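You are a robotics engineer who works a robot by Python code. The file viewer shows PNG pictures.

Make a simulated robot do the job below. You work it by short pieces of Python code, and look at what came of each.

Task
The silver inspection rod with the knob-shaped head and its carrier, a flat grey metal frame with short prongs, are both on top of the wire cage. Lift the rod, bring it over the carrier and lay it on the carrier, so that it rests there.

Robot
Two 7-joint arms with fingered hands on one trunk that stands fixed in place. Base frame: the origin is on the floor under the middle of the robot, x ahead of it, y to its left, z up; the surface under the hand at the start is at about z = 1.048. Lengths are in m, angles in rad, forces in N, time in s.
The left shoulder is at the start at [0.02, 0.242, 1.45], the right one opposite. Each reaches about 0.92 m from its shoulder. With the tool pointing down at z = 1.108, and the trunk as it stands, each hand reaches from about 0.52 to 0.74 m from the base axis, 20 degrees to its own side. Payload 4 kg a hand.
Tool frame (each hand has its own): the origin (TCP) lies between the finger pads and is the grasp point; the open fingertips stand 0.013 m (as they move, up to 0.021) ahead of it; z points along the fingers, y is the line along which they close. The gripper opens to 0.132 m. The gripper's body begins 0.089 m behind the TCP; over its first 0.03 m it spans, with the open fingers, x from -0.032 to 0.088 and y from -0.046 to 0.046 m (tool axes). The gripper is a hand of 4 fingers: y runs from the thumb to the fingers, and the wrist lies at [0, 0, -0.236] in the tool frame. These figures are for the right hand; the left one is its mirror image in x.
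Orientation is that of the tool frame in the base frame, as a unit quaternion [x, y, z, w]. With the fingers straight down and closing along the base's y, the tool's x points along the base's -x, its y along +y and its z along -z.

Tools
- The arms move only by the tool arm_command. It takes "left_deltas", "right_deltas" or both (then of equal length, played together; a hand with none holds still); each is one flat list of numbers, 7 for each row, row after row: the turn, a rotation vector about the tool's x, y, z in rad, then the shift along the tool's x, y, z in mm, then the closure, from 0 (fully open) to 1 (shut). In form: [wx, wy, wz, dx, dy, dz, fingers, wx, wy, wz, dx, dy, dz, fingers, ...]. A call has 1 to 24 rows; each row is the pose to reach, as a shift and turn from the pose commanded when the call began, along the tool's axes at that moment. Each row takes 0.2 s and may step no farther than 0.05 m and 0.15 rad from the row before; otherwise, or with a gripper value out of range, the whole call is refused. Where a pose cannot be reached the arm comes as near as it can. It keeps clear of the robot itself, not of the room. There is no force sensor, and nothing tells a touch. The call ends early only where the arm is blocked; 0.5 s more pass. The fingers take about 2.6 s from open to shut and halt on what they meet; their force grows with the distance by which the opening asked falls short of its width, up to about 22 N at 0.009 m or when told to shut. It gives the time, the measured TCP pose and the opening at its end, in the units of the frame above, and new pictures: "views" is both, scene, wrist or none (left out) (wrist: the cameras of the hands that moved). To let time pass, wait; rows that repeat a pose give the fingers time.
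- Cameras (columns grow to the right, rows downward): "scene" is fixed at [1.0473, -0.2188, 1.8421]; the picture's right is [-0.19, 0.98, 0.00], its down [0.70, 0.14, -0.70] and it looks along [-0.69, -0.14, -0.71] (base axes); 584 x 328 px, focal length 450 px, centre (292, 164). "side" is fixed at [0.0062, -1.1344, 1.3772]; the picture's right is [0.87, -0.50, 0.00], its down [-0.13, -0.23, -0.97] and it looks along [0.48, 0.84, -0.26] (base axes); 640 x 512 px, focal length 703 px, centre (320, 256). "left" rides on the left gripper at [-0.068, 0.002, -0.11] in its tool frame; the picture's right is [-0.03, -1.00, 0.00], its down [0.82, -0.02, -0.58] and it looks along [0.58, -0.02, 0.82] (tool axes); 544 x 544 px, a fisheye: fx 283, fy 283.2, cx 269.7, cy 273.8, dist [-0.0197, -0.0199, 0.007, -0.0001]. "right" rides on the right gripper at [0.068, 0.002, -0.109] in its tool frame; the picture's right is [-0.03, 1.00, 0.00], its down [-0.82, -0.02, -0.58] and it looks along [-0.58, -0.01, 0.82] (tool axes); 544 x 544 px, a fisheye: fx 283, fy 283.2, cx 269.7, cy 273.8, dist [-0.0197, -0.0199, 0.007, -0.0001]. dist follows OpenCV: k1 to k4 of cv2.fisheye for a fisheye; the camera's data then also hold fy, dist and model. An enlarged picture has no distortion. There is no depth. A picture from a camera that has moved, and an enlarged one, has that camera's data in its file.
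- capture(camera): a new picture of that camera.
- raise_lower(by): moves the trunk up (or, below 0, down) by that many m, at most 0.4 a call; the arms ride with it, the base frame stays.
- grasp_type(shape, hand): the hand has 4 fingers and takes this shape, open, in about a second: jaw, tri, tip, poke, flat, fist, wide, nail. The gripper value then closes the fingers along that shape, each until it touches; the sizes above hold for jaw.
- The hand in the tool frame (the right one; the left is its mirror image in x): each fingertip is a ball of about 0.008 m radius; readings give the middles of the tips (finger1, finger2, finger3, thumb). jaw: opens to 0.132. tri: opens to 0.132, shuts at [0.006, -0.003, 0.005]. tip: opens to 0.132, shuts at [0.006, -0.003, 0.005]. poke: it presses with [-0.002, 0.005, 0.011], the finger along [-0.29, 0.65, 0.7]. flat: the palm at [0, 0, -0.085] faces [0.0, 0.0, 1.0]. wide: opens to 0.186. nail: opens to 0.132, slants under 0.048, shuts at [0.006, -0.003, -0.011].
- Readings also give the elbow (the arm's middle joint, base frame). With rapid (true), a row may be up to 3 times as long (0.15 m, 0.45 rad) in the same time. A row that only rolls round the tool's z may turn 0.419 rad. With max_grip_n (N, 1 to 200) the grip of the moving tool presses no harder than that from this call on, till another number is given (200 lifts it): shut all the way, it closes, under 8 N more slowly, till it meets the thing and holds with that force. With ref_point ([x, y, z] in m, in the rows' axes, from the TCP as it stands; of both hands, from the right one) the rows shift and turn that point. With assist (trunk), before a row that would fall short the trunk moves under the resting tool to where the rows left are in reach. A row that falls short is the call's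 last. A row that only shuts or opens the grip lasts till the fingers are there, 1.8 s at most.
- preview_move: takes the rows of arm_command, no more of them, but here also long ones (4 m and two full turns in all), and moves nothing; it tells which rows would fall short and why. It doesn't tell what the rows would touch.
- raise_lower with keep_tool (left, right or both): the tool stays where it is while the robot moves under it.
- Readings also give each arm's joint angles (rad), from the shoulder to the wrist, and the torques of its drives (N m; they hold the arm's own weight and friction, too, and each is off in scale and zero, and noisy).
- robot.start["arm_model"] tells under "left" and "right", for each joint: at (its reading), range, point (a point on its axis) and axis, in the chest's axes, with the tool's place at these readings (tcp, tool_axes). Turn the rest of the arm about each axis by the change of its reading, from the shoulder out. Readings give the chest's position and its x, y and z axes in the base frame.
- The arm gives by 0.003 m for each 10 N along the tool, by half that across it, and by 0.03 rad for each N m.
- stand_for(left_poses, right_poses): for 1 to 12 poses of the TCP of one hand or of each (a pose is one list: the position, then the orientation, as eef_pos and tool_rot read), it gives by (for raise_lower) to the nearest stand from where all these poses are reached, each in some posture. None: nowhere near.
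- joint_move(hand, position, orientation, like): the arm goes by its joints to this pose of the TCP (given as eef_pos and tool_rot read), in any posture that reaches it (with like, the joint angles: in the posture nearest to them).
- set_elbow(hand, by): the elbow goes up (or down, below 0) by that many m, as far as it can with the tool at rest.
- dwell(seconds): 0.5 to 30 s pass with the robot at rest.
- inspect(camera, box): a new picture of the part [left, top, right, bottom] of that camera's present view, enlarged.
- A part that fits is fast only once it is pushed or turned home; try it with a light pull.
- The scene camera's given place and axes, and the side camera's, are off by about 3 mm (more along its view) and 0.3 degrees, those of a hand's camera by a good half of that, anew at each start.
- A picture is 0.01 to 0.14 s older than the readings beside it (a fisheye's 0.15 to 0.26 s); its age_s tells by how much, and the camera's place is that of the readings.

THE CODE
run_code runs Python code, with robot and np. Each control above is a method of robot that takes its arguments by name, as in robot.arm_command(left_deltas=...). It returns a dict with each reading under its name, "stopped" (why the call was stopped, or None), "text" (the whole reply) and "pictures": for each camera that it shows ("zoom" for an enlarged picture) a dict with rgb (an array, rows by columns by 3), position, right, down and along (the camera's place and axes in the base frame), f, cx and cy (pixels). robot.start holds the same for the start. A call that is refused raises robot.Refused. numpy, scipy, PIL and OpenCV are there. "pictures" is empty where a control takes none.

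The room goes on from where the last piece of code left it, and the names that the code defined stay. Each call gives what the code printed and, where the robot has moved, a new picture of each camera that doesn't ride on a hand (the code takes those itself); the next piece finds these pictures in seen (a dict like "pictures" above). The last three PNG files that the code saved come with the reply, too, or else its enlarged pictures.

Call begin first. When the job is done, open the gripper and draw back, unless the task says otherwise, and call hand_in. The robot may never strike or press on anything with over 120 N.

Request:
begin()

```text
The code runs in /workdir/runs/start0.
time_s: 0.0
left_eef_pos: [0.4673, -0.0561, 1.3471]
left_tool_rot: [0.001, 1.0, 0.0, -0.001]
left_opening: 0.1319
left_shape: jaw
left_fingertips: [[-0.018, 0.0733, 0.005], [0.0182, 0.0734, 0.0049], [0.0182, -0.0733, 0.0049], [-0.0179, -0.0744, 0.0046]]
left_joint angles: [1.848, 0.115, -1.545, 1.431, -1.307, 1.663, -0.237]
left_joint torques: [16.75, 3.03, 7.55, -1.97, -0.03, 0.07, 0.06]
left_elbow: [0.3639, 0.2504, 1.5433]
right_eef_pos: [0.4409, -0.4996, 1.2735]
right_tool_rot: [0.0, 1.0, -0.001, 0.0]
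right_opening: 0.132
right_shape: jaw
right_fingertips: [[0.018, 0.0739, 0.0051], [-0.018, 0.0736, 0.005], [-0.0186, -0.0733, 0.0053], [0.0175, -0.0737, 0.0053]]
right_joint angles: [-0.483, 2.042, 0.304, 1.7, -1.178, 1.307, 1.834]
right_joint torques: [8.14, 9.65, 8.56, -1.9, -0.05, 0.14, 0.05]
right_elbow: [0.1244, -0.5536, 1.5831]
trunk travel left (down, up): [-0.675, 0.08]
chest position: [0.0013, -0.0011, 1.4474]
chest axes: [[1.0, -0.0004, -0.0025], [0.0004, 1.0, 0.0001], [0.0025, -0.0001, 1.0]]
at 0 s; pictures: scene, side
```

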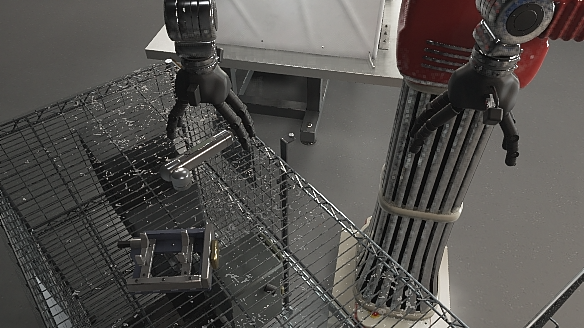

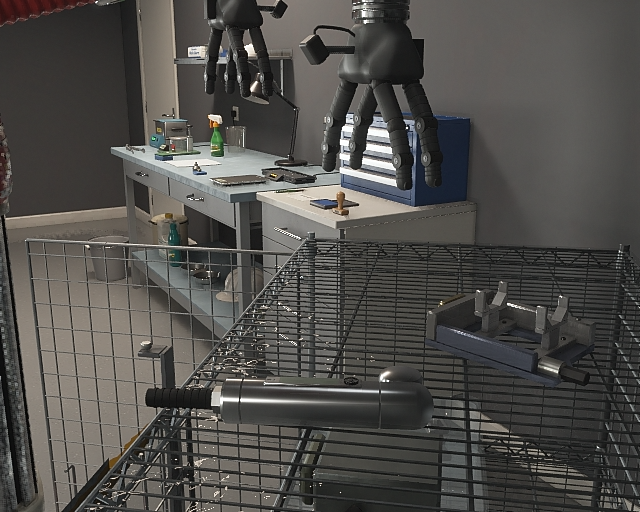

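```python
from PIL import Image
import json
print(robot.start.keys())
print(robot.start['text'] if 'text' in robot.start else '')
def save(p,name):
    Image.fromarray(np.asarray(p['rgb']).astype(np.uint8)).save(name)
r=robot.inspect(camera='scene',box=[140,110,260,210]); p1=r['pictures']['zoom']; save(p1,'a.png')
print({k:v for k,v in p1.items() if k!='rgb'},p1['rgb'].shape)
r=robot.inspect(camera='scene',box=[110,210,230,310]); p2=r['pictures']['zoom']; save(p2,'b.png')
r=robot.inspect(camera='side',box=[410,260,610,410]); p3=r['pictures']['zoom']; save(p3,'c.png')
print(r['text'])
```

```text
dict_keys(['stopped', 'text', 'time_s', 'left_eef_pos', 'left_tool_rot', 'left_opening', 'left_shape', 'left_fingertips', 'left_joint angles', 'left_joint torques', 'left_elbow', 'right_eef_pos', 'right_tool_rot', 'right_opening', 'right_shape', 'right_fingertips', 'right_joint angles', 'right_joint torques', 'right_elbow', 'trunk travel left (down, up)', 'chest position', 'chest axes', 'pictures', 'arm_model'])
time_s: 0.0
left_eef_pos: [0.4673, -0.0561, 1.3471]
left_tool_rot: [0.001, 1.0, 0.0, -0.001]
left_opening: 0.1319
left_shape: jaw
left_fingertips: [[-0.018, 0.0733, 0.005], [0.0182, 0.0734, 0.0049], [0.0182, -0.0733, 0.0049], [-0.0179, -0.0744, 0.0046]]
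left_joint angles: [1.848, 0.115, -1.545, 1.431, -1.307, 1.663, -0.237]
left_joint torques: [16.75, 3.03, 7.55, -1.97, -0.03, 0.07, 0.06]
left_elbow: [0.3639, 0.2504, 1.5433]
right_eef_pos: [0.4409, -0.4996, 1.2735]
right_tool_rot: [0.0, 1.0, -0.001, 0.0]
right_opening: 0.132
right_shape: jaw
right_fingertips: [[0.018, 0.0739, 0.0051], [-0.018, 0.0736, 0.005], [-0.0186, -0.0733, 0.0053], [0.0175, -0.0737, 0.0053]]
right_joint angles: [-0.483, 2.042, 0.304, 1.7, -1.178, 1.307, 1.834]
right_joint torques: [8.14, 9.65, 8.56, -1.9, -0.05, 0.14, 0.05]
right_elbow: [0.1244, -0.5536, 1.5831]
trunk travel left (down, up): [-0.675, 0.08]
chest position: [0.0013, -0.0011, 1.4474]
chest axes: [[1.0, -0.0004, -0.0025], [0.0004, 1.0, 0.0001], [0.0025, -0.0001, 1.0]]
{'position': array([ 1.0473, -0.2188,  1.8421]), 'right': array([-0.1923,  0.9813,  0.    ]), 'down': array([ 0.6988,  0.137 , -0.7021]), 'along': array([-0.689 , -0.135 , -0.7121]), 'f': 1477.2, 'cx': 593.8, 'cy': 177.1, 'age_s': 0.032} (328, 584, 3)
3.20 times; it has an f, cx and cy of its own
at 0 s; pictures: a.png, b.png, c.png
```

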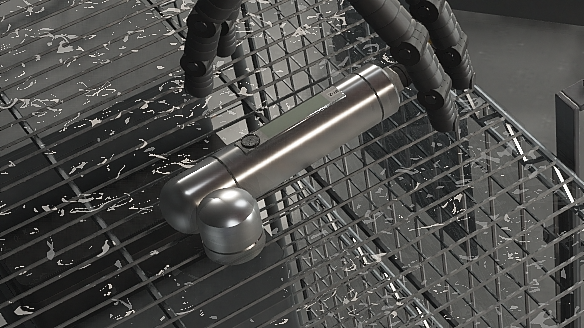

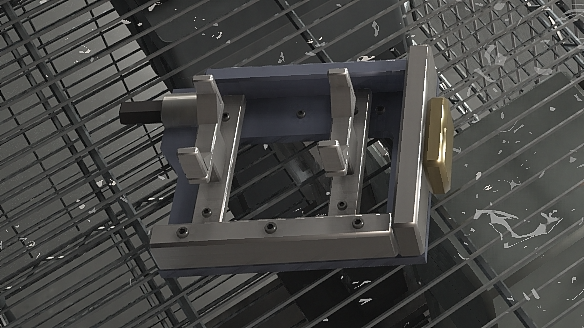

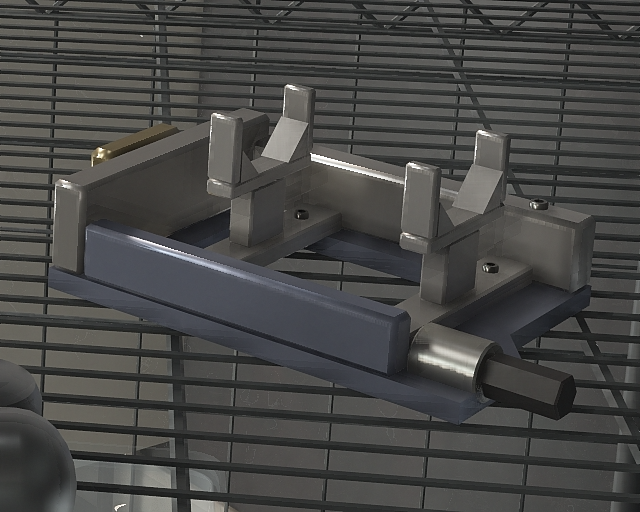

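```python
r=robot.inspect(camera='side',box=[130,330,450,470]); p4=r['pictures']['zoom']; save(p4,'a.png')
r=robot.capture(camera='right'); pr=r['pictures']['right']; save(pr,'b.png')
r=robot.capture(camera='left'); pl=r['pictures']['left']; save(pl,'c.png')
print({k:v for k,v in pr.items() if k!='rgb'})
print({k:v for k,v in p4.items() if k!='rgb'})
print(robot.start['arm_model'])
```

```text
{'position': array([ 0.3723, -0.4968,  1.3837]), 'right': array([ 0.0283,  0.9996, -0.0019]), 'down': array([ 0.8147, -0.022 ,  0.5796]), 'along': array([ 0.5792, -0.0179, -0.8149]), 'f': 283.0, 'cx': 269.7, 'cy': 273.8, 'fy': 283.2, 'dist': array([-0.0197, -0.0199,  0.007 , -0.0001]), 'model': 'fisheye', 'age_s': 0.195}
{'position': array([ 0.0062, -1.1344,  1.3772]), 'right': array([ 0.8684, -0.4959,  0.    ]), 'down': array([-0.1289, -0.2257, -0.9656]), 'along': array([ 0.4789,  0.8385, -0.2599]), 'f': 1406.7, 'cx': 380.0, 'cy': 0.0, 'age_s': 0.045}
{'left': {'at': [1.84778, 0.11519, -1.54479, 1.43082, -1.30673, 1.66382, -0.23789], 'range': [[-1.15192, 2.96706], [-0.40143, 2.56563], [-2.56563, 2.56563], [0.03491, 2.51327], [-2.86234, 2.86234], [-2.00713, 2.00713], [-3.00197, 3.00197]], 'point': [[0.0189, 0.1705, 0.0015], [0.0189, 0.2425, 0.0015], [0.1202, 0.2547, 0.0304], [0.3598, 0.2525, 0.0996], [0.4132, 0.1592, 0.1175], [0.4655, -0.0555, 0.1384], [0.4656, -0.0555, 0.0834]], 'axis': [[0.0, -1.0, 0.0001], [-0.2742, 0.0001, 0.9617], [-0.9553, -0.1149, -0.2724], [0.277, -0.026, -0.9605], [-0.2356, 0.9673, -0.0941], [0.9715, 0.2368, 0.002], [-0.0022, 0.0006, 1.0]], 'slides': [False, False, False, False, False, False, False], 'tcp': [0.466, -0.0556, -0.098], 'tool_axes': [[-1.0, -0.0012, -0.0022], [-0.0012, 1.0, -0.0006], [0.0022, -0.0006, -1.0]]}, 'right': {'at': [-0.48415, 2.04134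, 0.30404, 1.70065, -1.17757, 1.30743, 1.83434], 'range': [[-1.15192, 2.96706], [-0.40143, 2.56563], [-2.56563, 2.56563], [0.03491, 2.51327], [-2.86234, 2.86234], [-2.00713, 2.00713], [-3.00197, 3.00197]], 'point': [[0.0189, -0.1703, 0.0015], [0.0189, -0.2423, 0.0015], [0.0412, -0.3368, 0.0441], [0.1233, -0.5533, 0.1371], [0.2311, -0.5539, 0.1216], [0.4382, -0.4984, 0.0645], [0.4384, -0.4984, 0.0095]], 'axis': [[0.0, -1.0, 0.0001], [-0.8854, 0.0, 0.4648], [0.2107, -0.8913, 0.4015], [0.1303, 0.4326, 0.8921], [0.9334, 0.2499, -0.2575], [-0.2589, 0.9659, -0.0011], [0.003, -0.0003, -1.0]], 'slides': [False, False, False, False, False, False, False], 'tcp': [0.4389, -0.4985, -0.1719], 'tool_axes': [[-1.0, 0.0016, -0.003], [0.0016, 1.0, -0.0003], [0.003, -0.0003, -1.0]]}}
at 0 s; pictures: a.png, b.png, c.png
```

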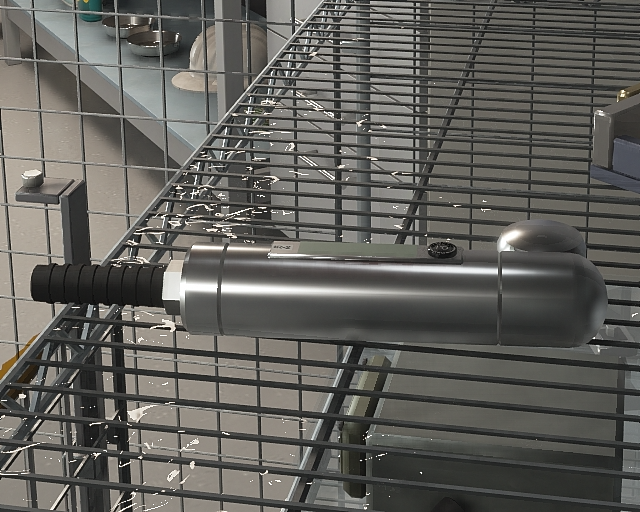

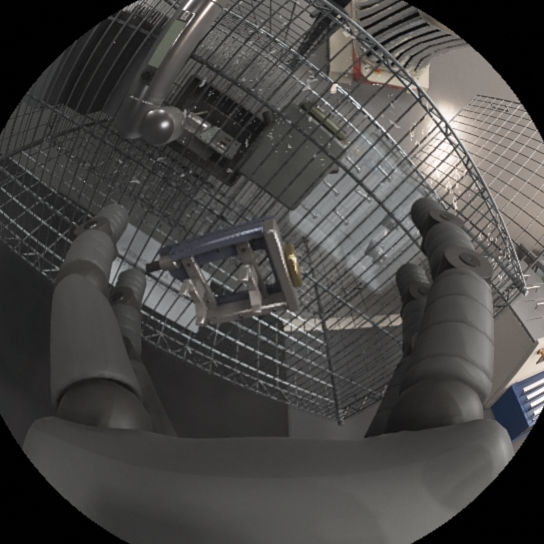

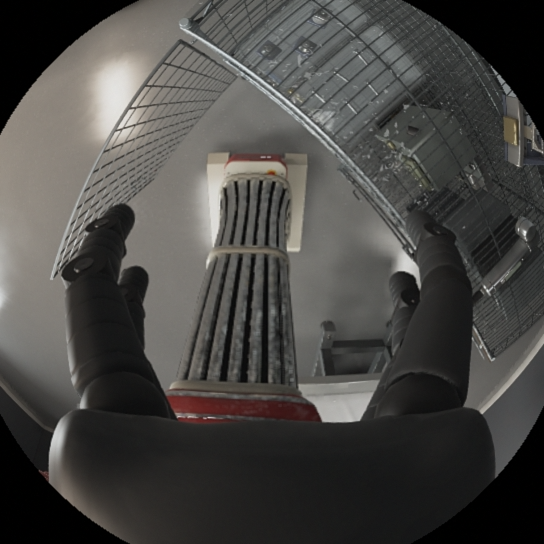

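```python
import cv2
from scipy.spatial.transform import Rotation as Rot
def ray(p,u,v):
    if p.get('model')=='fisheye':
        K=np.array([[p['f'],0,p['cx']],[0,p['fy'],p['cy']],[0,0,1]])
        x,y=cv2.fisheye.undistortPoints(np.array([[[u,v]]],float),K,np.array(p['dist']))[0,0]
    else:
        x=(u-p['cx'])/p['f']; y=(v-p['cy'])/p.get('fy',p['f'])
    d=np.array(p['along'])+x*np.array(p['right'])+y*np.array(p['down'])
    return np.array(p['position']),d/np.linalg.norm(d)
def proj(p,X):
    d=np.array(X)-p['position']; c=np.array([d@p['right'],d@p['down'],d@p['along']])
    if p.get('model')=='fisheye':
        r=np.hypot(c[0],c[1]); th=np.arctan2(r,c[2]); k=p['dist']
        td=th*(1+k[0]*th**2+k[1]*th**4+k[2]*th**6+k[3]*th**8)
        return np.array([p['cx']+p['f']*td*c[0]/r,p['cy']+p['fy']*td*c[1]/r])
    return np.array([p['cx']+p['f']*c[0]/c[2],p['cy']+p.get('fy',p['f'])*c[1]/c[2]])
def tri(*obs):
    A=np.zeros((3,3));b=np.zeros(3);rs=[]
    for p,u,v in obs:
        o,d=ray(p,u,v);M=np.eye(3)-np.outer(d,d);A+=M;b+=M@o;rs.append((o,M))
    X=np.linalg.solve(A,b)
    return X,[round(float(np.linalg.norm(M@(X-o)))*1000,1) for o,M in rs]
def onz(p,u,v,z):
    o,d=ray(p,u,v); return o+d*(z-o[2])/d[2]
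np.set_printoptions(precision=4,suppress=True,linewidth=150)
r=robot.inspect(camera='right',box=[135,185,315,365]); p5=r['pictures']['zoom']; save(p5,'a.png')
r=robot.inspect(camera='right',box=[80,0,260,180]); p6=r['pictures']['zoom']; save(p6,'b.png')
print({k:v for k,v in p5.items() if k!='rgb'})
# prong tops
for n,a,b in [('near-left(-y)',(203,78),(422,164)),('far(-y)',(187,151),(492,132)),('near +y',(337,71),(226,115)),('far +y',(328,143),(299,87))]:
    print(n,tri((p2,*a),(p3,*b)))
```

```text
{'position': array([ 0.3723, -0.4968,  1.3837]), 'right': array([ 0.0283,  0.9996, -0.0019]), 'down': array([ 0.8147, -0.022 ,  0.5796]), 'along': array([ 0.5792, -0.0179, -0.8149]), 'f': 752.3, 'cx': 412.6, 'cy': 267.9, 'age_s': 0.195}
near-left(-y) (array([ 0.5921, -0.6073,  1.1176]), [1.7, 1.7])
far(-y) (array([ 0.6415, -0.5948,  1.1176]), [1.5, 1.5])
near +y (array([ 0.5717, -0.5303,  1.1174]), [1.5, 1.5])
far +y (array([ 0.6209, -0.5174,  1.1173]), [1.6, 1.6])
at 0 s; pictures: a.png, b.png
```

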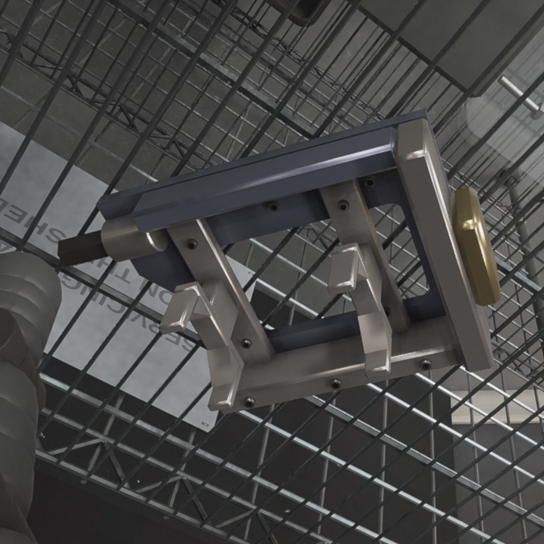

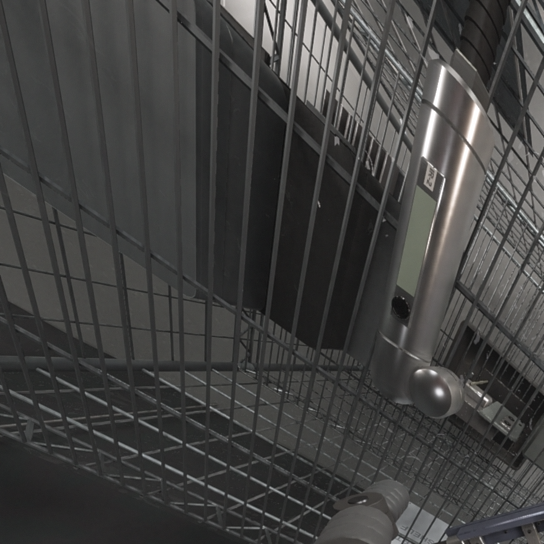

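```python
print('dial',tri((p1,251,141),(p4,442,247),(p6,401,305)))
print('label',tri((p1,335,93),(p4,283,248),(p6,430,176)))
for n,a,b,c in [('near-left(-y)',(203,78),(422,164),(177,323)),('far(-y)',(187,151),(492,132),(222,404)),('near +y',(337,71),(226,115),(342,284)),('far +y',(328,143),(299,87),(378,372))]:
    print(n,tri((p2,*a),(p3,*b),(p5,*c)))
r=robot.inspect(camera='scene',box=[150,145,210,205]); p7=r['pictures']['zoom']; save(p7,'a.png')
r=robot.inspect(camera='side',box=[340,350,450,450]); p8=r['pictures']['zoom']; save(p8,'b.png')
r=robot.inspect(camera='right',box=[110,75,200,165]); p9=r['pictures']['zoom']; save(p9,'c.png')
```

```text
dial (array([ 0.3299, -0.6188,  1.092 ]), [4.5, 3.9, 5.0])
label (array([ 0.2669, -0.576 ,  1.0899]), [4.5, 4.5, 5.2])
near-left(-y) (array([ 0.5904, -0.6095,  1.1173]), [3.0, 1.7, 2.1])
far(-y) (array([ 0.6405, -0.5969,  1.1181]), [3.2, 0.6, 2.7])
near +y (array([ 0.5703, -0.5323,  1.117 ]), [2.6, 1.4, 1.9])
far +y (array([ 0.6208, -0.5189,  1.1179]), [2.8, 0.7, 2.3])
at 0 s; pictures: a.png, b.png, c.png
```

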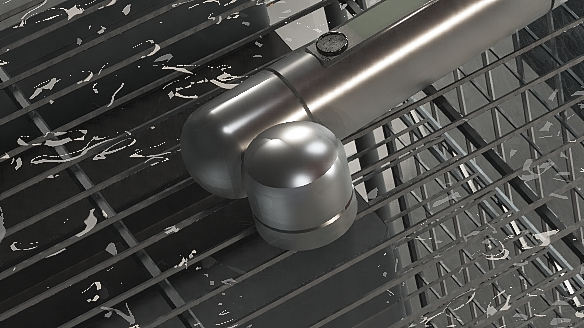

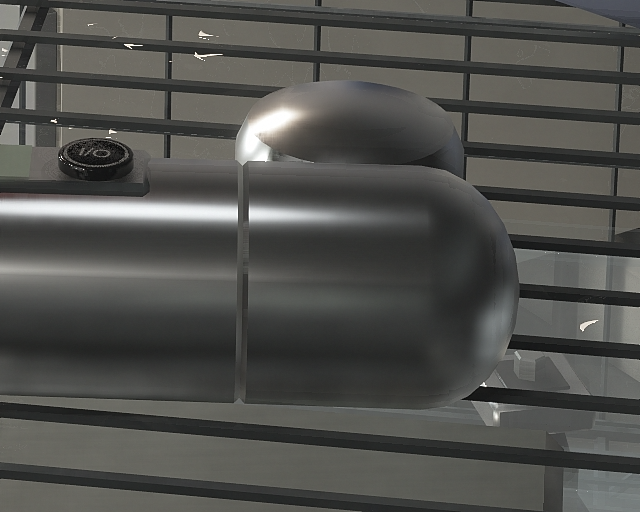

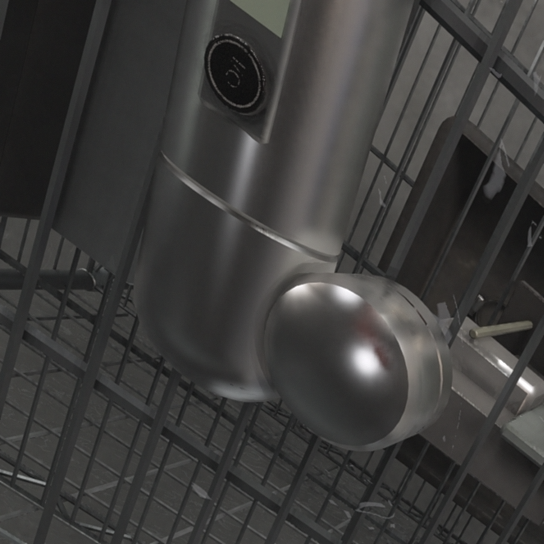

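```python
S={'r':robot.start}
def cur():
    r=S['r']; return np.array(r['right_eef_pos']),Rot.from_quat(r['right_tool_rot'])
def Rdown(yaw_deg):  # yaw 0 = start orientation (tool x along base -x)
    return Rot.from_euler('z',yaw_deg,degrees=True)*Rot.from_quat([0,1,0,0])
def rows_to(wps,grip,step=0.03,astep=0.12,start=None):
    p0,R0=start if start is not None else cur()
    rows=[];pa,Ra=p0,R0
    for pb,Rb in wps:
        pb=np.array(pb,float); rv=(Ra.inv()*Rb).as_rotvec()
        n=max(1,int(np.ceil(max(np.linalg.norm(pb-pa)/step,np.linalg.norm(rv)/astep))))
        for i in range(1,n+1):
            t=i/n; p=pa+(pb-pa)*t; R=Ra*Rot.from_rotvec(rv*t)
            rows.append(list((R0.inv()*R).as_rotvec())+list(R0.inv().apply(p-p0)*1000)+[grip])
        pa,Ra=pb,Rb
    return rows
def flat(rows): return [float(x) for r in rows for x in r]
for y1,y2 in [(-34,-75),(146,105)]:
    w=[([0.44,-0.55,1.27],Rdown(y1/2)),([0.305,-0.60,1.22],Rdown(y1)),([0.305,-0.60,1.07],Rdown(y1)),([0.305,-0.60,1.2],Rdown(y1)),([0.606,-0.563,1.2],Rdown(y2)),([0.606,-0.563,1.115],Rdown(y2))]
    rows=rows_to(w,0,step=1,astep=3)
    print(robot.preview_move(right_deltas=flat(rows))['text'])
```

```text
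every row is in reach
right fingertips at the last pose, as now bent (base frame): [[0.672, -0.526, 1.111], [0.681, -0.56, 1.111], [0.538, -0.598, 1.111], [0.529, -0.564, 1.111]]
every row is in reach
right fingertips at the last pose, as now bent (base frame): [[0.538, -0.598, 1.111], [0.529, -0.564, 1.111], [0.672, -0.526, 1.111], [0.681, -0.56, 1.111]]
at 0 s; pictures: scene, side
```

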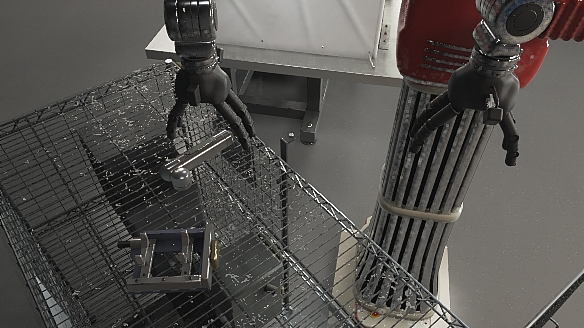

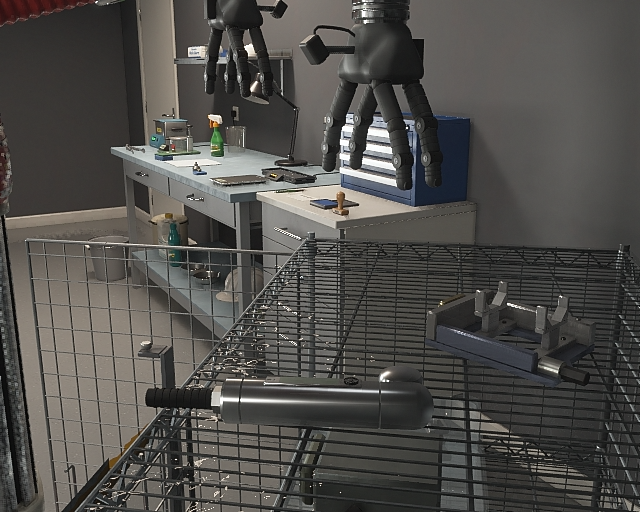

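```python
def go(wps,grip,step=0.03,astep=0.12,views=None,**kw):
    rows=rows_to(wps,grip,step,astep)
    assert len(rows)<=24,len(rows)
    a=dict(right_deltas=flat(rows),**kw)
    if views: a['views']=views
    r=robot.arm_command(**a); S['r']=r
    p,R=cur()
    print('stopped',r['stopped'],'pos',p,'err',(p-np.array(wps[-1][0]))*1000,'roterr',np.degrees((wps[-1][1].inv()*R).as_rotvec()),'open',r['right_opening'])
    print(' q',r['right_joint angles'],'tau',r['right_joint torques'],'elbow',r['right_elbow'])
    return r
def cap(cam='right',name=None):
    p=robot.capture(camera=cam)['pictures'][cam]
    if name: save(p,name)
    return p
def zoom(cam,box,name=None):
    p=robot.inspect(camera=cam,box=[int(round(b)) for b in box])['pictures']['zoom']
    if name: save(p,name)
    return p
r=go([([0.60,-0.55,1.22],Rdown(-40))],0)
robot.dwell(seconds=0.5)
c1=cap('right','a.png')
print(proj(c1,[0.606,-0.563,1.1]))
```

```text
stopped None pos [ 0.5998 -0.547   1.2238] err [-0.2  3.   3.8] roterr [0.     0.     0.1327] open 0.132
 q [-1.157, 2.499, 0.332, 0.761, -0.585, 1.253, 1.998] tau [13.18, 3.46, 3.28, -4.03, -0.07, 0.06, 0.08] elbow [0.3005, -0.4475, 1.5385]
[262.1556 197.7655]
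at 3 s; pictures: scene, side, a.png
```

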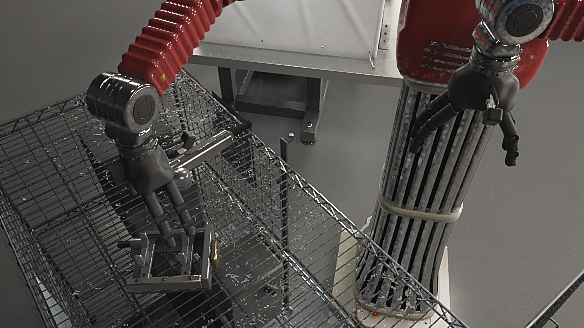

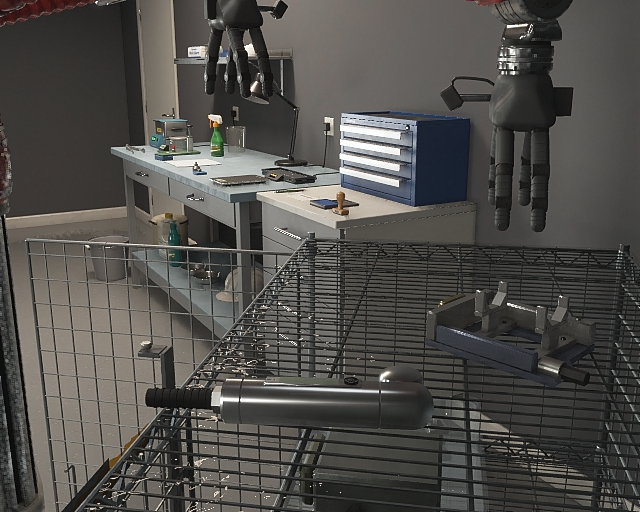

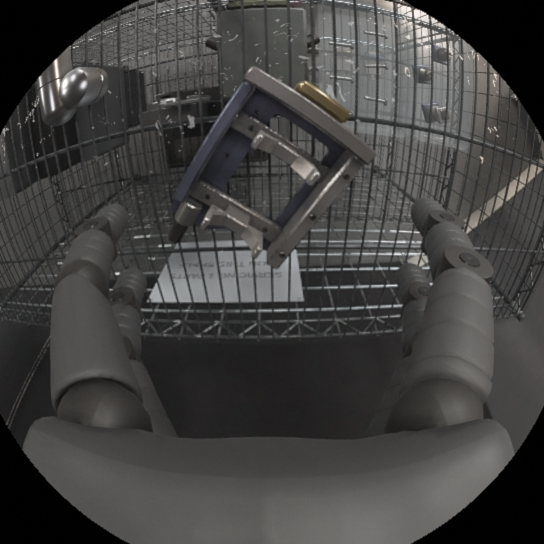

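```python
S['r']=robot.dwell(seconds=0.5); print(cur()[0])
c1z=zoom('right',[160,55,385,280],'a.png')
z=zoom('right',[140,190,320,370]); Image.fromarray(z['rgb'][::-1,::-1].copy()).save('b.png')
```

```text
[ 0.5994 -0.5481  1.2227]
at 4 s; pictures: scene, side, a.png, b.png
```

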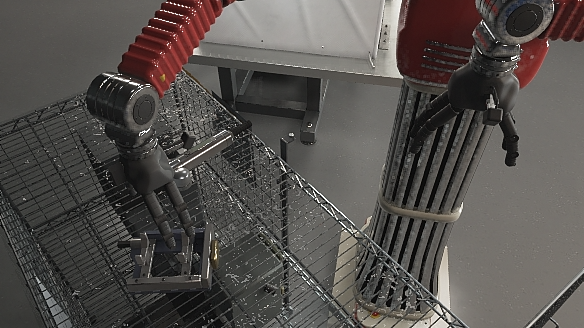

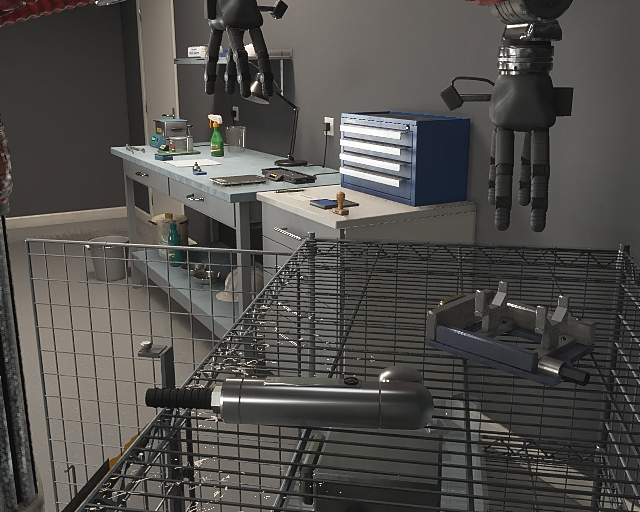

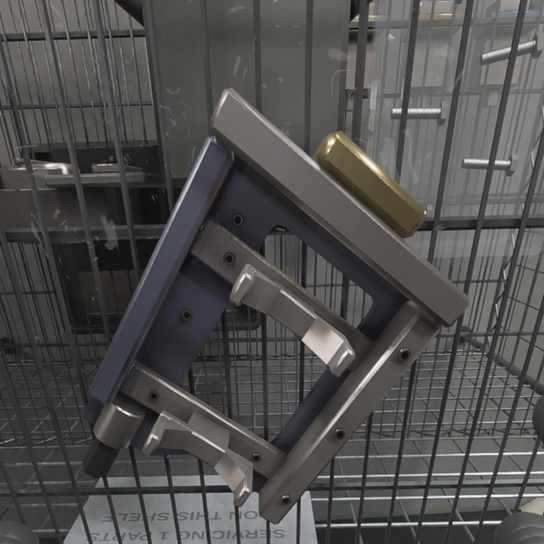

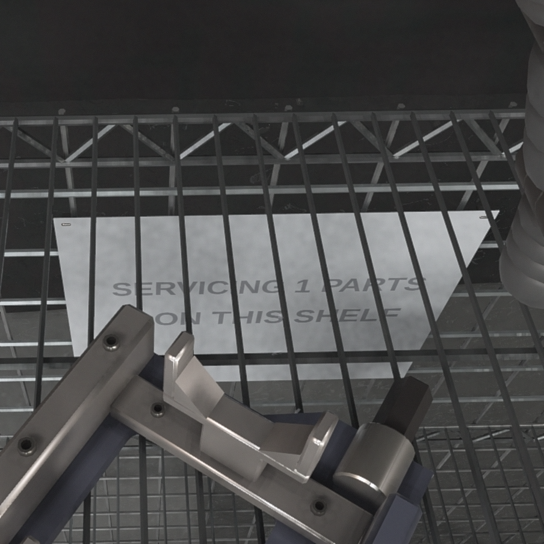

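```python
r=robot.set_elbow(hand='right',by=-0.06); S['r']=r; print(r['text'])
```

```text
time_s: 4.2
left_eef_pos: [0.4674, -0.0562, 1.3467]
left_tool_rot: [0.001, 1.0, 0.0, -0.001]
left_opening: 0.1319
left_shape: jaw
left_fingertips: [[-0.018, 0.0733, 0.005], [0.0182, 0.0734, 0.0049], [0.0182, -0.0733, 0.0049], [-0.0179, -0.0744, 0.0046]]
left_joint angles: [1.847, 0.115, -1.545, 1.429, -1.307, 1.663, -0.237]
left_joint torques: [16.74, 2.71, 7.3, -2.15, -0.01, 0.05, 0.08]
left_elbow: [0.363, 0.2506, 1.5468]
right_eef_pos: [0.5995, -0.5481, 1.2227]
right_tool_rot: [0.343, 0.939, 0.0, 0.0]
right_opening: 0.132
right_shape: jaw
right_fingertips: [[0.018, 0.0739, 0.0051], [-0.018, 0.0736, 0.005], [-0.0186, -0.0733, 0.0053], [0.0175, -0.0737, 0.0053]]
right_joint angles: [-1.157, 2.499, 0.332, 0.761, -0.585, 1.253, 1.998]
right_joint torques: [13.84, 4.04, 3.17, -4.39, -0.06, 0.13, 0.03]
right_elbow: [0.2985, -0.4441, 1.5388]
right hand out of reach, approached as far as the arm can: row 1
trunk travel left (down, up): [-0.675, 0.08]
chest position: [0.0015, -0.0011, 1.4473]
chest axes: [[1.0, -0.0003, -0.0027], [0.0003, 1.0, 0.0], [0.0027, 0.0, 1.0]]
at 4 s; pictures: scene, side
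```

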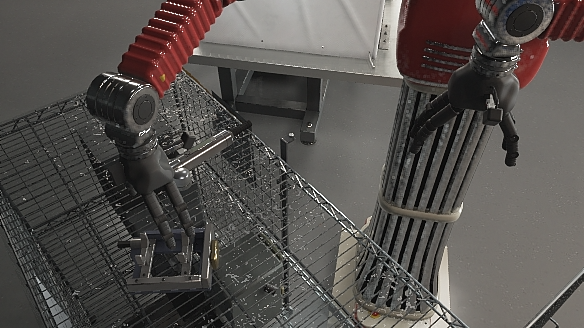

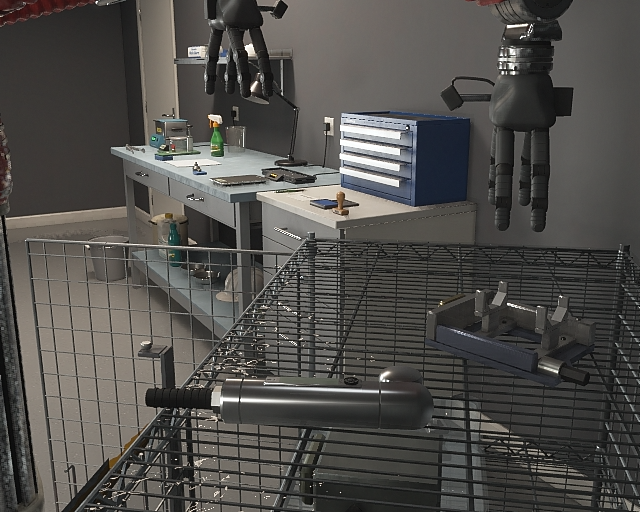

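```python
from scipy.optimize import least_squares
M=robot.start['arm_model']['right']
AT=np.array(M['at']);RG=np.array(M['range']);PT=np.array(M['point']);AX=np.array(M['axis']);AX/=np.linalg.norm(AX,axis=1)[:,None]
T0=np.array(M['tcp']);R0m=Rot.from_matrix(np.array(M['tool_axes']).T)
def fk(q,chest=np.array([0.0015,-0.0011,1.4473])):
    R=Rot.identity();t=np.zeros(3);el=None
    for i in range(7):
        if i==3: el=R.apply(PT[3])+t
        Ri=Rot.from_rotvec(AX[i]*(q[i]-AT[i])); ti=PT[i]-Ri.apply(PT[i])
        t=R.apply(ti)+t; R=R*Ri
    return R.apply(T0)+t+chest,R*R0m,el+chest
print(fk(np.array(S['r']['right_joint angles']))[0])
def ik(p,R,q0,dz=0,w=0.002,qref=None):
    ch=np.array([0.0015,-0.0011,1.4473+dz]); qref=q0 if qref is None else qref
    def f(q):
        a,b,_=fk(q,ch); return np.r_[a-p,0.3*(R.inv()*b).as_rotvec(),w*(q-qref)]
    s=least_squares(f,np.clip(q0,RG[:,0]+1e-3,RG[:,1]-1e-3),bounds=(RG[:,0],RG[:,1]))
    return s.x,np.linalg.norm(s.fun[:6]),fk(s.x,ch)[2]
rng=np.random.default_rng(0)
for dz in [0,-0.1]:
  for name,p,R in [('place',[0.606,-0.563,1.115],Rdown(-75)),('pick',[0.305,-0.6,1.07],Rdown(-34))]:
    print(dz,name)
    sols=[]
    for k in range(14):
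        q,e,el=ik(np.array(p),R,rng.uniform(RG[:,0],RG[:,1]),dz,w=0.003,qref=RG.mean(1))
        if e<0.002 and not any(np.abs(q-s).max()<0.1 for s in sols):
            sols.append(q); print('  ',q.round(2),'margin',np.minimum(q-RG[:,0],RG[:,1]-q).min().round(2),el)
```

```text
[ 0.5998 -0.5486  1.2258]
0 place
   [ 1.38  0.73 -1.48  0.5  -1.61  1.43  2.64] margin 0.36 [ 0.2996 -0.4567  1.3982]
   [ 1.13  0.54 -0.11  0.5   0.32 -1.67 -0.68] margin 0.34 [ 0.3105 -0.4211  1.3475]
   [1.46 0.26 1.78 0.51 1.46 1.39 2.12] margin 0.47 [ 0.3521 -0.3625  1.4065]
0 pick
   [ 0.71  0.07  1.22  1.77 -0.71 -2.01 -2.45] margin 0.0 [ 0.2566 -0.2976  1.1894]
   [-0.41  1.06  0.47  1.77  1.11 -1.66 -1.02] margin 0.34 [-0.0195 -0.5582  1.2897]
   [-0.84  2.45 -0.59  1.77  0.2   0.34  1.1 ] margin 0.12 [ 0.2322 -0.4825  1.6036]
   [2.07 0.45 2.4  1.77 1.02 0.54 0.47] margin 0.17 [ 0.3021 -0.4166  1.578 ]
   [-0.6   1.21  0.48  1.77 -1.89  1.5   2.19] margin 0.51 [-0.0201 -0.5791  1.3407]
-0.1 place
   [ 1.53  0.79 -1.42  0.61 -1.69  1.61  2.69] margin 0.31 [ 0.291  -0.473   1.3413]
   [ 1.24  0.57 -0.16  0.61  0.35 -1.87 -0.65] margin 0.13 [ 0.3143 -0.4308  1.2816]
   [1.62 0.21 1.72 0.61 1.41 1.52 2.06] margin 0.49 [ 0.3599 -0.3464  1.3622]
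-0.1 pick
   [2.04 0.17 2.06 1.85 1.2  0.94 0.38] margin 0.51 [ 0.3341 -0.3304  1.4905]
   [ 0.55  1.85 -0.9   1.85  1.72 -1.2  -0.91] margin 0.66 [-0.0017 -0.5902  1.4212]
   [-0.57  2.57 -0.73  1.85  0.03  0.5   1.24] margin 0.0 [ 0.1929 -0.4533  1.5773]
   [-0.25  1.04  0.62  1.85  1.13 -2.   -1.03] margin 0.01 [ 0.0042 -0.5573  1.1838]
at 4 s; pictures: none, as the robot has not moved
```

```python
qn=np.array(S['r']['right_joint angles'])
for dz in [0.05,0,-0.05,-0.1,-0.15]:
  for name,p,R in [('place',[0.606,-0.563,1.115],Rdown(-75)),('above',[0.606,-0.563,1.19],Rdown(-75))]:
    for q0 in [qn,np.array([1.46,0.26,1.78,0.51,1.46,1.39,2.12])]:
        q,e,el=ik(np.array(p),R,q0,dz,w=0.001)
        print(dz,name,q.round(2),'e',round(e*1000,1),'margin',np.minimum(q-RG[:,0],RG[:,1]-q).min().round(2),el)
```

```text
0.05 place [-1.15  2.54  0.    1.14 -0.33  0.7   2.55] e 67.3 margin 0.0 [ 0.2993 -0.4435  1.5895]
0.05 place [1.35 0.4  1.8  0.19 1.48 1.34 2.28] e 0.4 margin 0.16 [ 0.3255 -0.408   1.4223]
0.05 above [-1.15  2.57  0.02  0.96 -0.29  0.93  2.51] e 32.3 margin 0.0 [ 0.3041 -0.4356  1.5916]
0.05 above [1.51 0.24 1.77 0.55 1.45 1.42 2.09] e 0.0 margin 0.52 [ 0.356  -0.3558  1.4709]
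0 place [-1.15  2.56  0.    1.02 -0.28  0.85  2.52] e 42.7 margin 0.0 [ 0.3035 -0.4365  1.5414]
0 place [1.46 0.26 1.78 0.5  1.46 1.39 2.12] e 0.0 margin 0.46 [ 0.3517 -0.3636  1.4061]
0 above [-1.15  2.57  0.07  0.82 -0.32  1.1   2.51] e 15.8 margin 0.0 [ 0.3048 -0.4343  1.542 ]
0 above [1.59 0.21 1.74 0.61 1.42 1.49 2.07] e 0.0 margin 0.52 [ 0.3596 -0.348   1.449 ]
-0.05 place [-1.15  2.57  0.04  0.89 -0.3   1.02  2.51] e 23.3 margin 0.0 [ 0.3044 -0.435   1.4918]
-0.05 place [1.55 0.22 1.75 0.59 1.44 1.45 2.08] e 0.0 margin 0.55 [ 0.3585 -0.3508  1.3852]
-0.05 above [-1.15  2.57  0.14  0.68 -0.37  1.27  2.5 ] e 4.9 margin 0.0 [ 0.3058 -0.4325  1.4927]
-0.05 above [1.66 0.21 1.71 0.6  1.39 1.56 2.07] e 0.0 margin 0.45 [ 0.3586 -0.348   1.4254]
-0.1 place [-1.15  2.57  0.1   0.75 -0.34  1.19  2.51] e 9.6 margin 0.0 [ 0.3053 -0.4335  1.4423]
-0.1 place [1.62 0.21 1.72 0.61 1.41 1.52 2.07] e 0.0 margin 0.49 [ 0.3596 -0.3471  1.3624]
-0.1 above [-1.15  2.56  0.25  0.54 -0.46  1.43  2.51] e 0.0 margin 0.0 [ 0.3066 -0.4306  1.4438]
-0.1 above [1.73 0.24 1.68 0.54 1.37 1.63 2.1 ] e 0.0 margin 0.37 [ 0.3531 -0.3562  1.4   ]
-0.15 place [-1.15  2.57  0.18  0.61 -0.4   1.35  2.5 ] e 1.7 margin 0.0 [ 0.3064 -0.4313  1.3932]
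-0.15 place [1.7  0.22 1.69 0.58 1.38 1.59 2.08] e 0.0 margin 0.41 [ 0.3564 -0.3509  1.3379]
-0.15 above [-1.15  2.57  0.4   0.41 -0.59  1.58  2.5 ] e 0.7 margin 0.0 [ 0.3088 -0.4259  1.3964]
-0.15 above [1.8  0.31 1.65 0.39 1.35 1.72 2.18] e 0.0 margin 0.29 [ 0.3402 -0.3791  1.3716]
at 4 s; pictures: none, as the robot has not moved
```

```python
r=go([([0.52,-0.55,1.30],Rdown(-38)),([0.38,-0.57,1.33],Rdown(-34))],0)
ql,e,el=ik(np.array([0.38,-0.57,1.33]),Rdown(-34),np.array([1.9,0.6,1.9,1.6,1.3,1.2,1.0]),0,w=0.001)
print(ql,e,el)
```

```text
stopped None pos [ 0.3792 -0.5703  1.329 ] err [-0.8 -0.3 -1. ] roterr [-0.1857  0.1766  0.0791] open 0.132
 q [-0.054, 2.192, -0.223, 1.681, -0.949, 1.269, 2.122] tau [6.16, 11.42, 7.62, -3.43, 0.0, 0.2, 0.0] elbow [0.0616, -0.5344, 1.6463]
[ 2.1378 -0.0545  1.8368  1.682   1.0132  1.3164  0.6877] 2.9883173805924993e-06 [ 0.3239 -0.2539  1.6327]
at 7 s; pictures: scene, side
```

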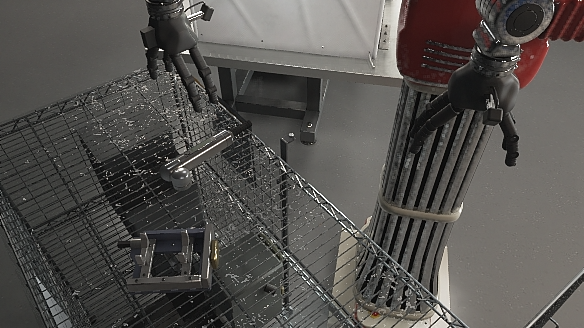

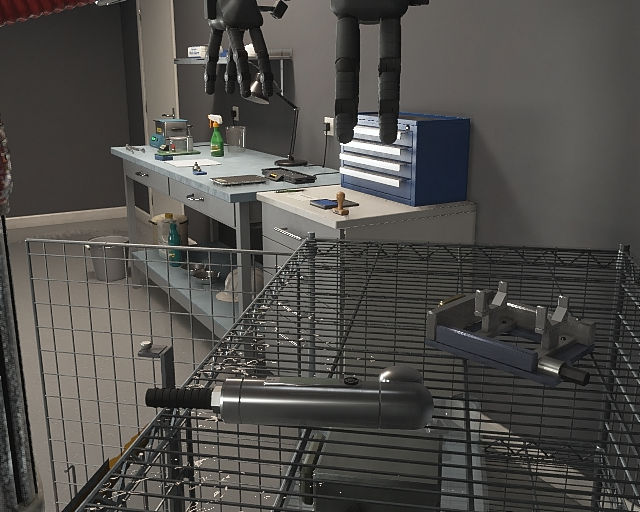

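```python
try:
    r=robot.joint_move(hand='right',position=[0.40,-0.57,1.33],orientation=list(Rdown(-34).as_quat()),like=[2.0,0.1,1.8,1.6,1.1,1.3,0.9]); S['r']=r; print(r['text'])
except robot.Refused as e: print('refused',e)
```

```text
refused it found no way there; nothing moved
at 7 s; pictures: scene, side
```

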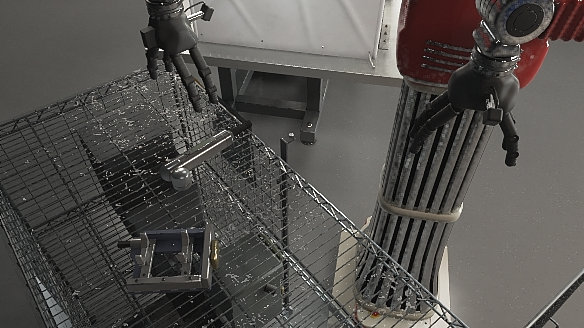

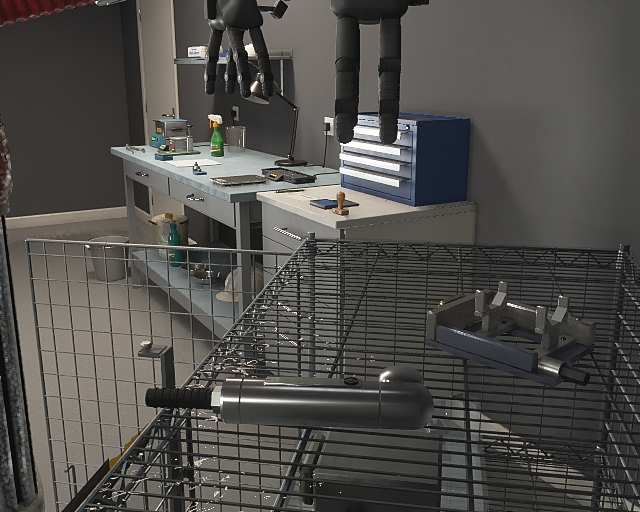

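```python
qn=np.array(S['r']['right_joint angles'])
for tp in [[0.40,-0.57,1.33],[0.48,-0.55,1.30],[0.55,-0.55,1.28]]:
  for q0 in [[1.4,0.9,-1.5,1.6,-1.5,1.5,2.3],[0.8,1.0,-0.9,1.6,-1.5,1.5,2.3],[1.6,0.9,-1.7,1.6,-1.3,1.3,2.1]]:
    q,e,el=ik(np.array(tp),Rdown(-34),np.array(q0),0,w=0.001)
    path=np.array([fk(qn+(q-qn)*t)[0] for t in np.linspace(0,1,11)])
    lin=np.linspace(path[0],path[-1],11)
    print(tp,q.round(2),round(e*1000,1),el,'dev',np.linalg.norm(path-lin,axis=1).max().round(3),'zmin',path[:,2].min().round(3))
# continuity pick->place in that family
q=np.array([1.38,0.73,-1.48,0.5,-1.61,1.43,2.64])
for p,y in [([0.606,-0.563,1.115],-75),([0.606,-0.563,1.19],-75),([0.53,-0.57,1.19],-65),([0.45,-0.58,1.19],-55),([0.38,-0.59,1.19],-45),([0.305,-0.6,1.19],-34),([0.305,-0.6,1.07],-34)]:
    q,e,el=ik(np.array(p),Rdown(y),q,0,w=0.001);print(p,q.round(2),round(e*1000,1),el)
```

```text
[0.4, -0.57, 1.33] [ 1.64  1.46 -1.32  1.62 -1.55  1.9   2.33] 0.0 [ 0.0902 -0.5912  1.4616] dev 0.096 zmin 1.284
[0.4, -0.57, 1.33] [ 1.12  1.41 -0.71  1.62 -1.63  1.99  2.33] 0.0 [ 0.0998 -0.5892  1.4363] dev 0.069 zmin 1.305
[0.4, -0.57, 1.33] [ 1.85  1.46 -1.55  1.62 -1.52  1.87  2.33] 0.0 [ 0.0878 -0.5913  1.4691] dev 0.105 zmin 1.274
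[0.48, -0.55, 1.3] [ 1.64  1.25 -1.41  1.4  -1.59  1.8   2.32] 0.0 [ 0.161  -0.569   1.4635] dev 0.124 zmin 1.238
[0.48, -0.55, 1.3] [ 1.24  1.18 -0.85  1.4  -1.77  1.96  2.3 ] 0.0 [ 0.1744 -0.5618  1.4184] dev 0.107 zmin 1.26
[0.48, -0.55, 1.3] [ 1.85  1.25 -1.69  1.4  -1.51  1.73  2.32] 0.0 [ 0.157  -0.5691  1.4841] dev 0.132 zmin 1.224
[0.55, -0.55, 1.28] [ 1.65  1.04 -1.48  1.08 -1.61  1.72  2.2 ] 0.0 [ 0.2264 -0.5319  1.4674] dev 0.155 zmin 1.195
[0.55, -0.55, 1.28] [ 1.38  0.99 -0.99  1.08 -1.88  1.89  2.17] 0.0 [ 0.2365 -0.5239  1.4242] dev 0.145 zmin 1.22
[0.55, -0.55, 1.28] [ 1.81  1.03 -1.78  1.08 -1.46  1.63  2.2 ] 0.0 [ 0.2236 -0.5311  1.4929] dev 0.162 zmin 1.177
[0.606, -0.563, 1.115] [ 1.38  0.73 -1.48  0.5  -1.61  1.43  2.64] 0.0 [ 0.2994 -0.4569  1.3981]
[0.606, -0.563, 1.19] [ 1.5   0.79 -1.48  0.6  -1.63  1.55  2.69] 0.0 [ 0.291  -0.4726  1.4335]
[0.53, -0.57, 1.19] [ 1.47  1.11 -1.48  1.14 -1.61  1.55  2.73] 0.0 [ 0.2031 -0.5474  1.4337]
[0.45, -0.58, 1.19] [ 1.45  1.36 -1.49  1.47 -1.59  1.53  2.63] 0.0 [ 0.1225 -0.5832  1.4392]
[0.38, -0.59, 1.19] [ 1.44  1.57 -1.5   1.68 -1.58  1.51  2.47] 0.0 [ 0.0529 -0.5969  1.4467]
[0.305, -0.6, 1.19] [ 1.43  1.78 -1.52  1.86 -1.57  1.48  2.25] 0.0 [-0.0214 -0.5958  1.456 ]
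[0.305, -0.6, 1.07] [ 1.29  1.69 -1.73  1.77 -1.63  1.13  2.26] 0.0 [ 0.0089 -0.5982  1.4469]
at 7 s; pictures: none, as the robot has not moved
```

```python
try:
    r=robot.joint_move(hand='right',position=[0.41,-0.57,1.32],orientation=list(Rdown(-34).as_quat()),like=[1.6,1.42,-1.35,1.6,-1.55,1.85,2.33]); S['r']=r; print(r['text'])
except robot.Refused as e: print('refused',e)
```

```text
time_s: 12.1
left_eef_pos: [0.4694, -0.0573, 1.3484]
left_tool_rot: [0.0, 1.0, -0.001, 0.001]
left_opening: 0.1319
left_shape: jaw
left_fingertips: [[-0.018, 0.0733, 0.005], [0.0182, 0.0734, 0.0049], [0.0182, -0.0733, 0.0049], [-0.0179, -0.0744, 0.0046]]
left_joint angles: [1.838, 0.117, -1.546, 1.438, -1.318, 1.656, -0.234]
left_joint torques: [12.72, 2.5, 6.38, -1.68, 0.06, 0.25, 0.06]
left_elbow: [0.3637, 0.2515, 1.5515]
right_eef_pos: [0.4089, -0.5719, 1.3215]
right_tool_rot: [0.292, 0.956, 0.001, -0.001]
right_opening: 0.132
right_shape: jaw
right_fingertips: [[0.018, 0.0739, 0.0051], [-0.018, 0.0736, 0.005], [-0.0186, -0.0733, 0.0053], [0.0175, -0.0737, 0.0053]]
right_joint angles: [1.346, 1.428, -1.018, 1.599, -1.593, 1.901, 2.323]
right_joint torques: [5.71, 2.05, 7.67, 0.1, -0.13, 0.08, 0.02]
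right_elbow: [0.0998, -0.5905, 1.4578]
trunk travel left (down, up): [-0.676, 0.079]
chest position: [0.0022, 0.0004, 1.4549]
chest axes: [[1.0, 0.0, -0.0024], [0.0, 1.0, 0.0001], [0.0024, -0.0001, 1.0]]
at 12 s; pictures: scene, side
```

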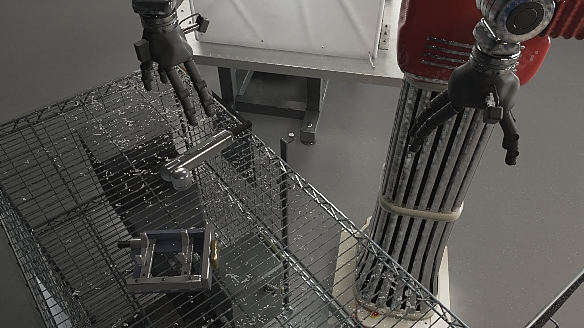

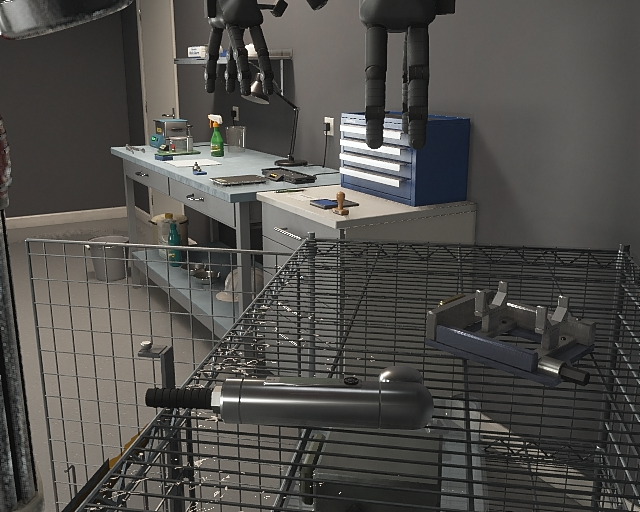

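```python
r=go([([0.606,-0.563,1.19],Rdown(-75))],0,step=0.025)
S['r']=robot.dwell(seconds=0.6); print(cur()[0])
c2=cap('right','a.png')
u,v=proj(c2,[0.606,-0.555,1.09]);print(u,v)
c2z=zoom('right',[u-130,v-130,u+130,v+130],'b.png')
```

```text
stopped None pos [ 0.6064 -0.5606  1.189 ] err [ 0.4  2.4 -1. ] roterr [ 0.2727 -0.2093 -0.1143] open 0.132
 q [1.381, 0.773, -1.108, 0.627, -1.922, 1.648, 2.688] tau [13.96, 1.96, 5.03, 1.81, -0.13, 0.07, 0.08] elbow [0.2894, -0.4704, 1.4127]
[ 0.6065 -0.5606  1.1891]
271.81335783281435 182.38939363686166
at 16 s; pictures: scene, side, a.png, b.png
```

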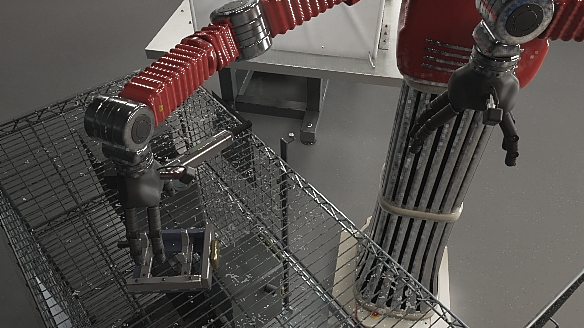

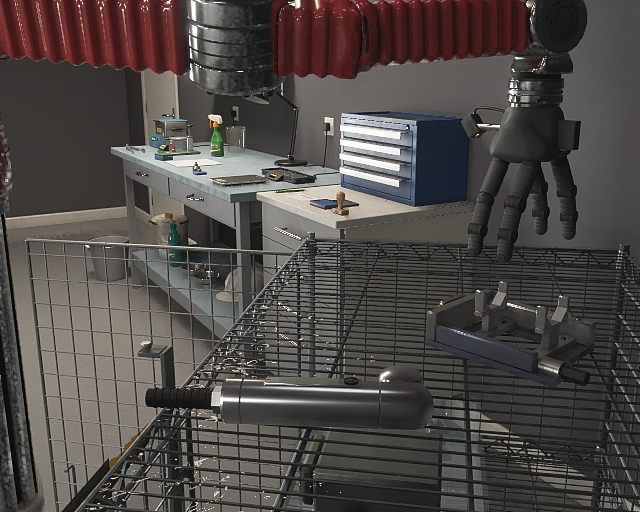

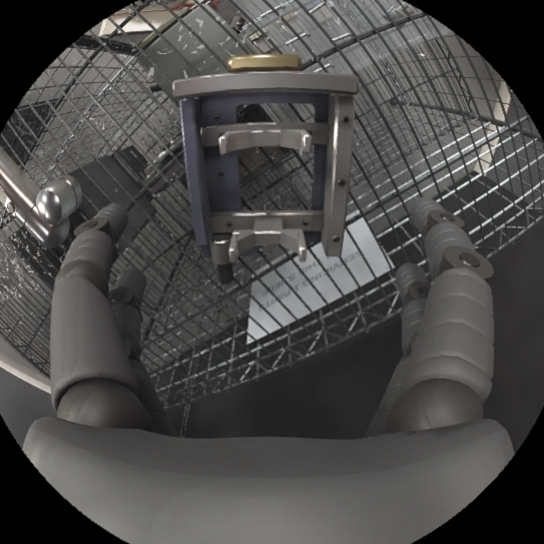

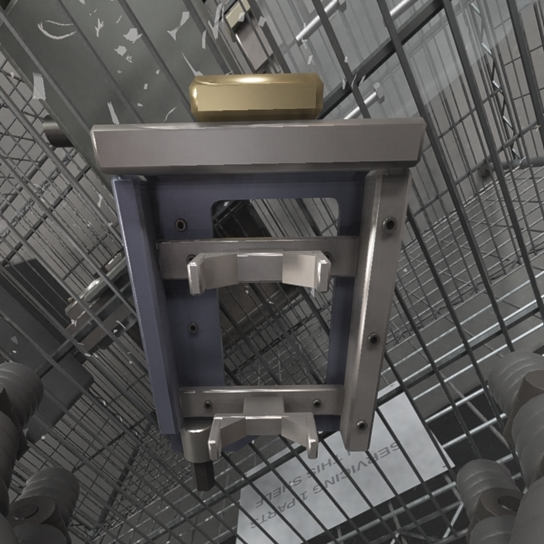

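```python
scr=[[(c2z,389,224),(c1z,405,354),(p5,426,366),(p2,358,223)],[(c2z,374,340),(c1z,341,433),(p5,335,384),(p2,270,228)],[(c2z,361,425),(c1z,286,499),(p5,248,402),(p2,183,233),(p3,539,203)]]
for s in scr: print('hand',tri(*s[:3]),'all',tri(*s))
sB=zoom('right',[210,90,320,200],'a.png')
sA=zoom('right',[215,190,320,295],'b.png')
sS=zoom('side',[465,270,580,362],'c.png')
```

```text
hand (array([ 0.6437, -0.4947,  1.0907]), [3.0, 2.0, 3.3]) all (array([ 0.647 , -0.4943,  1.0842]), [2.3, 2.7, 4.3, 1.3])
hand (array([ 0.6585, -0.544 ,  1.0864]), [2.5, 2.7, 3.8]) all (array([ 0.6601, -0.5441,  1.0833]), [1.6, 2.6, 4.5, 1.7])
hand (array([ 0.6717, -0.5941,  1.0846]), [2.4, 2.5, 3.8]) all (array([ 0.6727, -0.5938,  1.0832]), [1.4, 2.4, 4.6, 3.3, 1.4])
at 16 s; pictures: a.png, b.png, c.png
```

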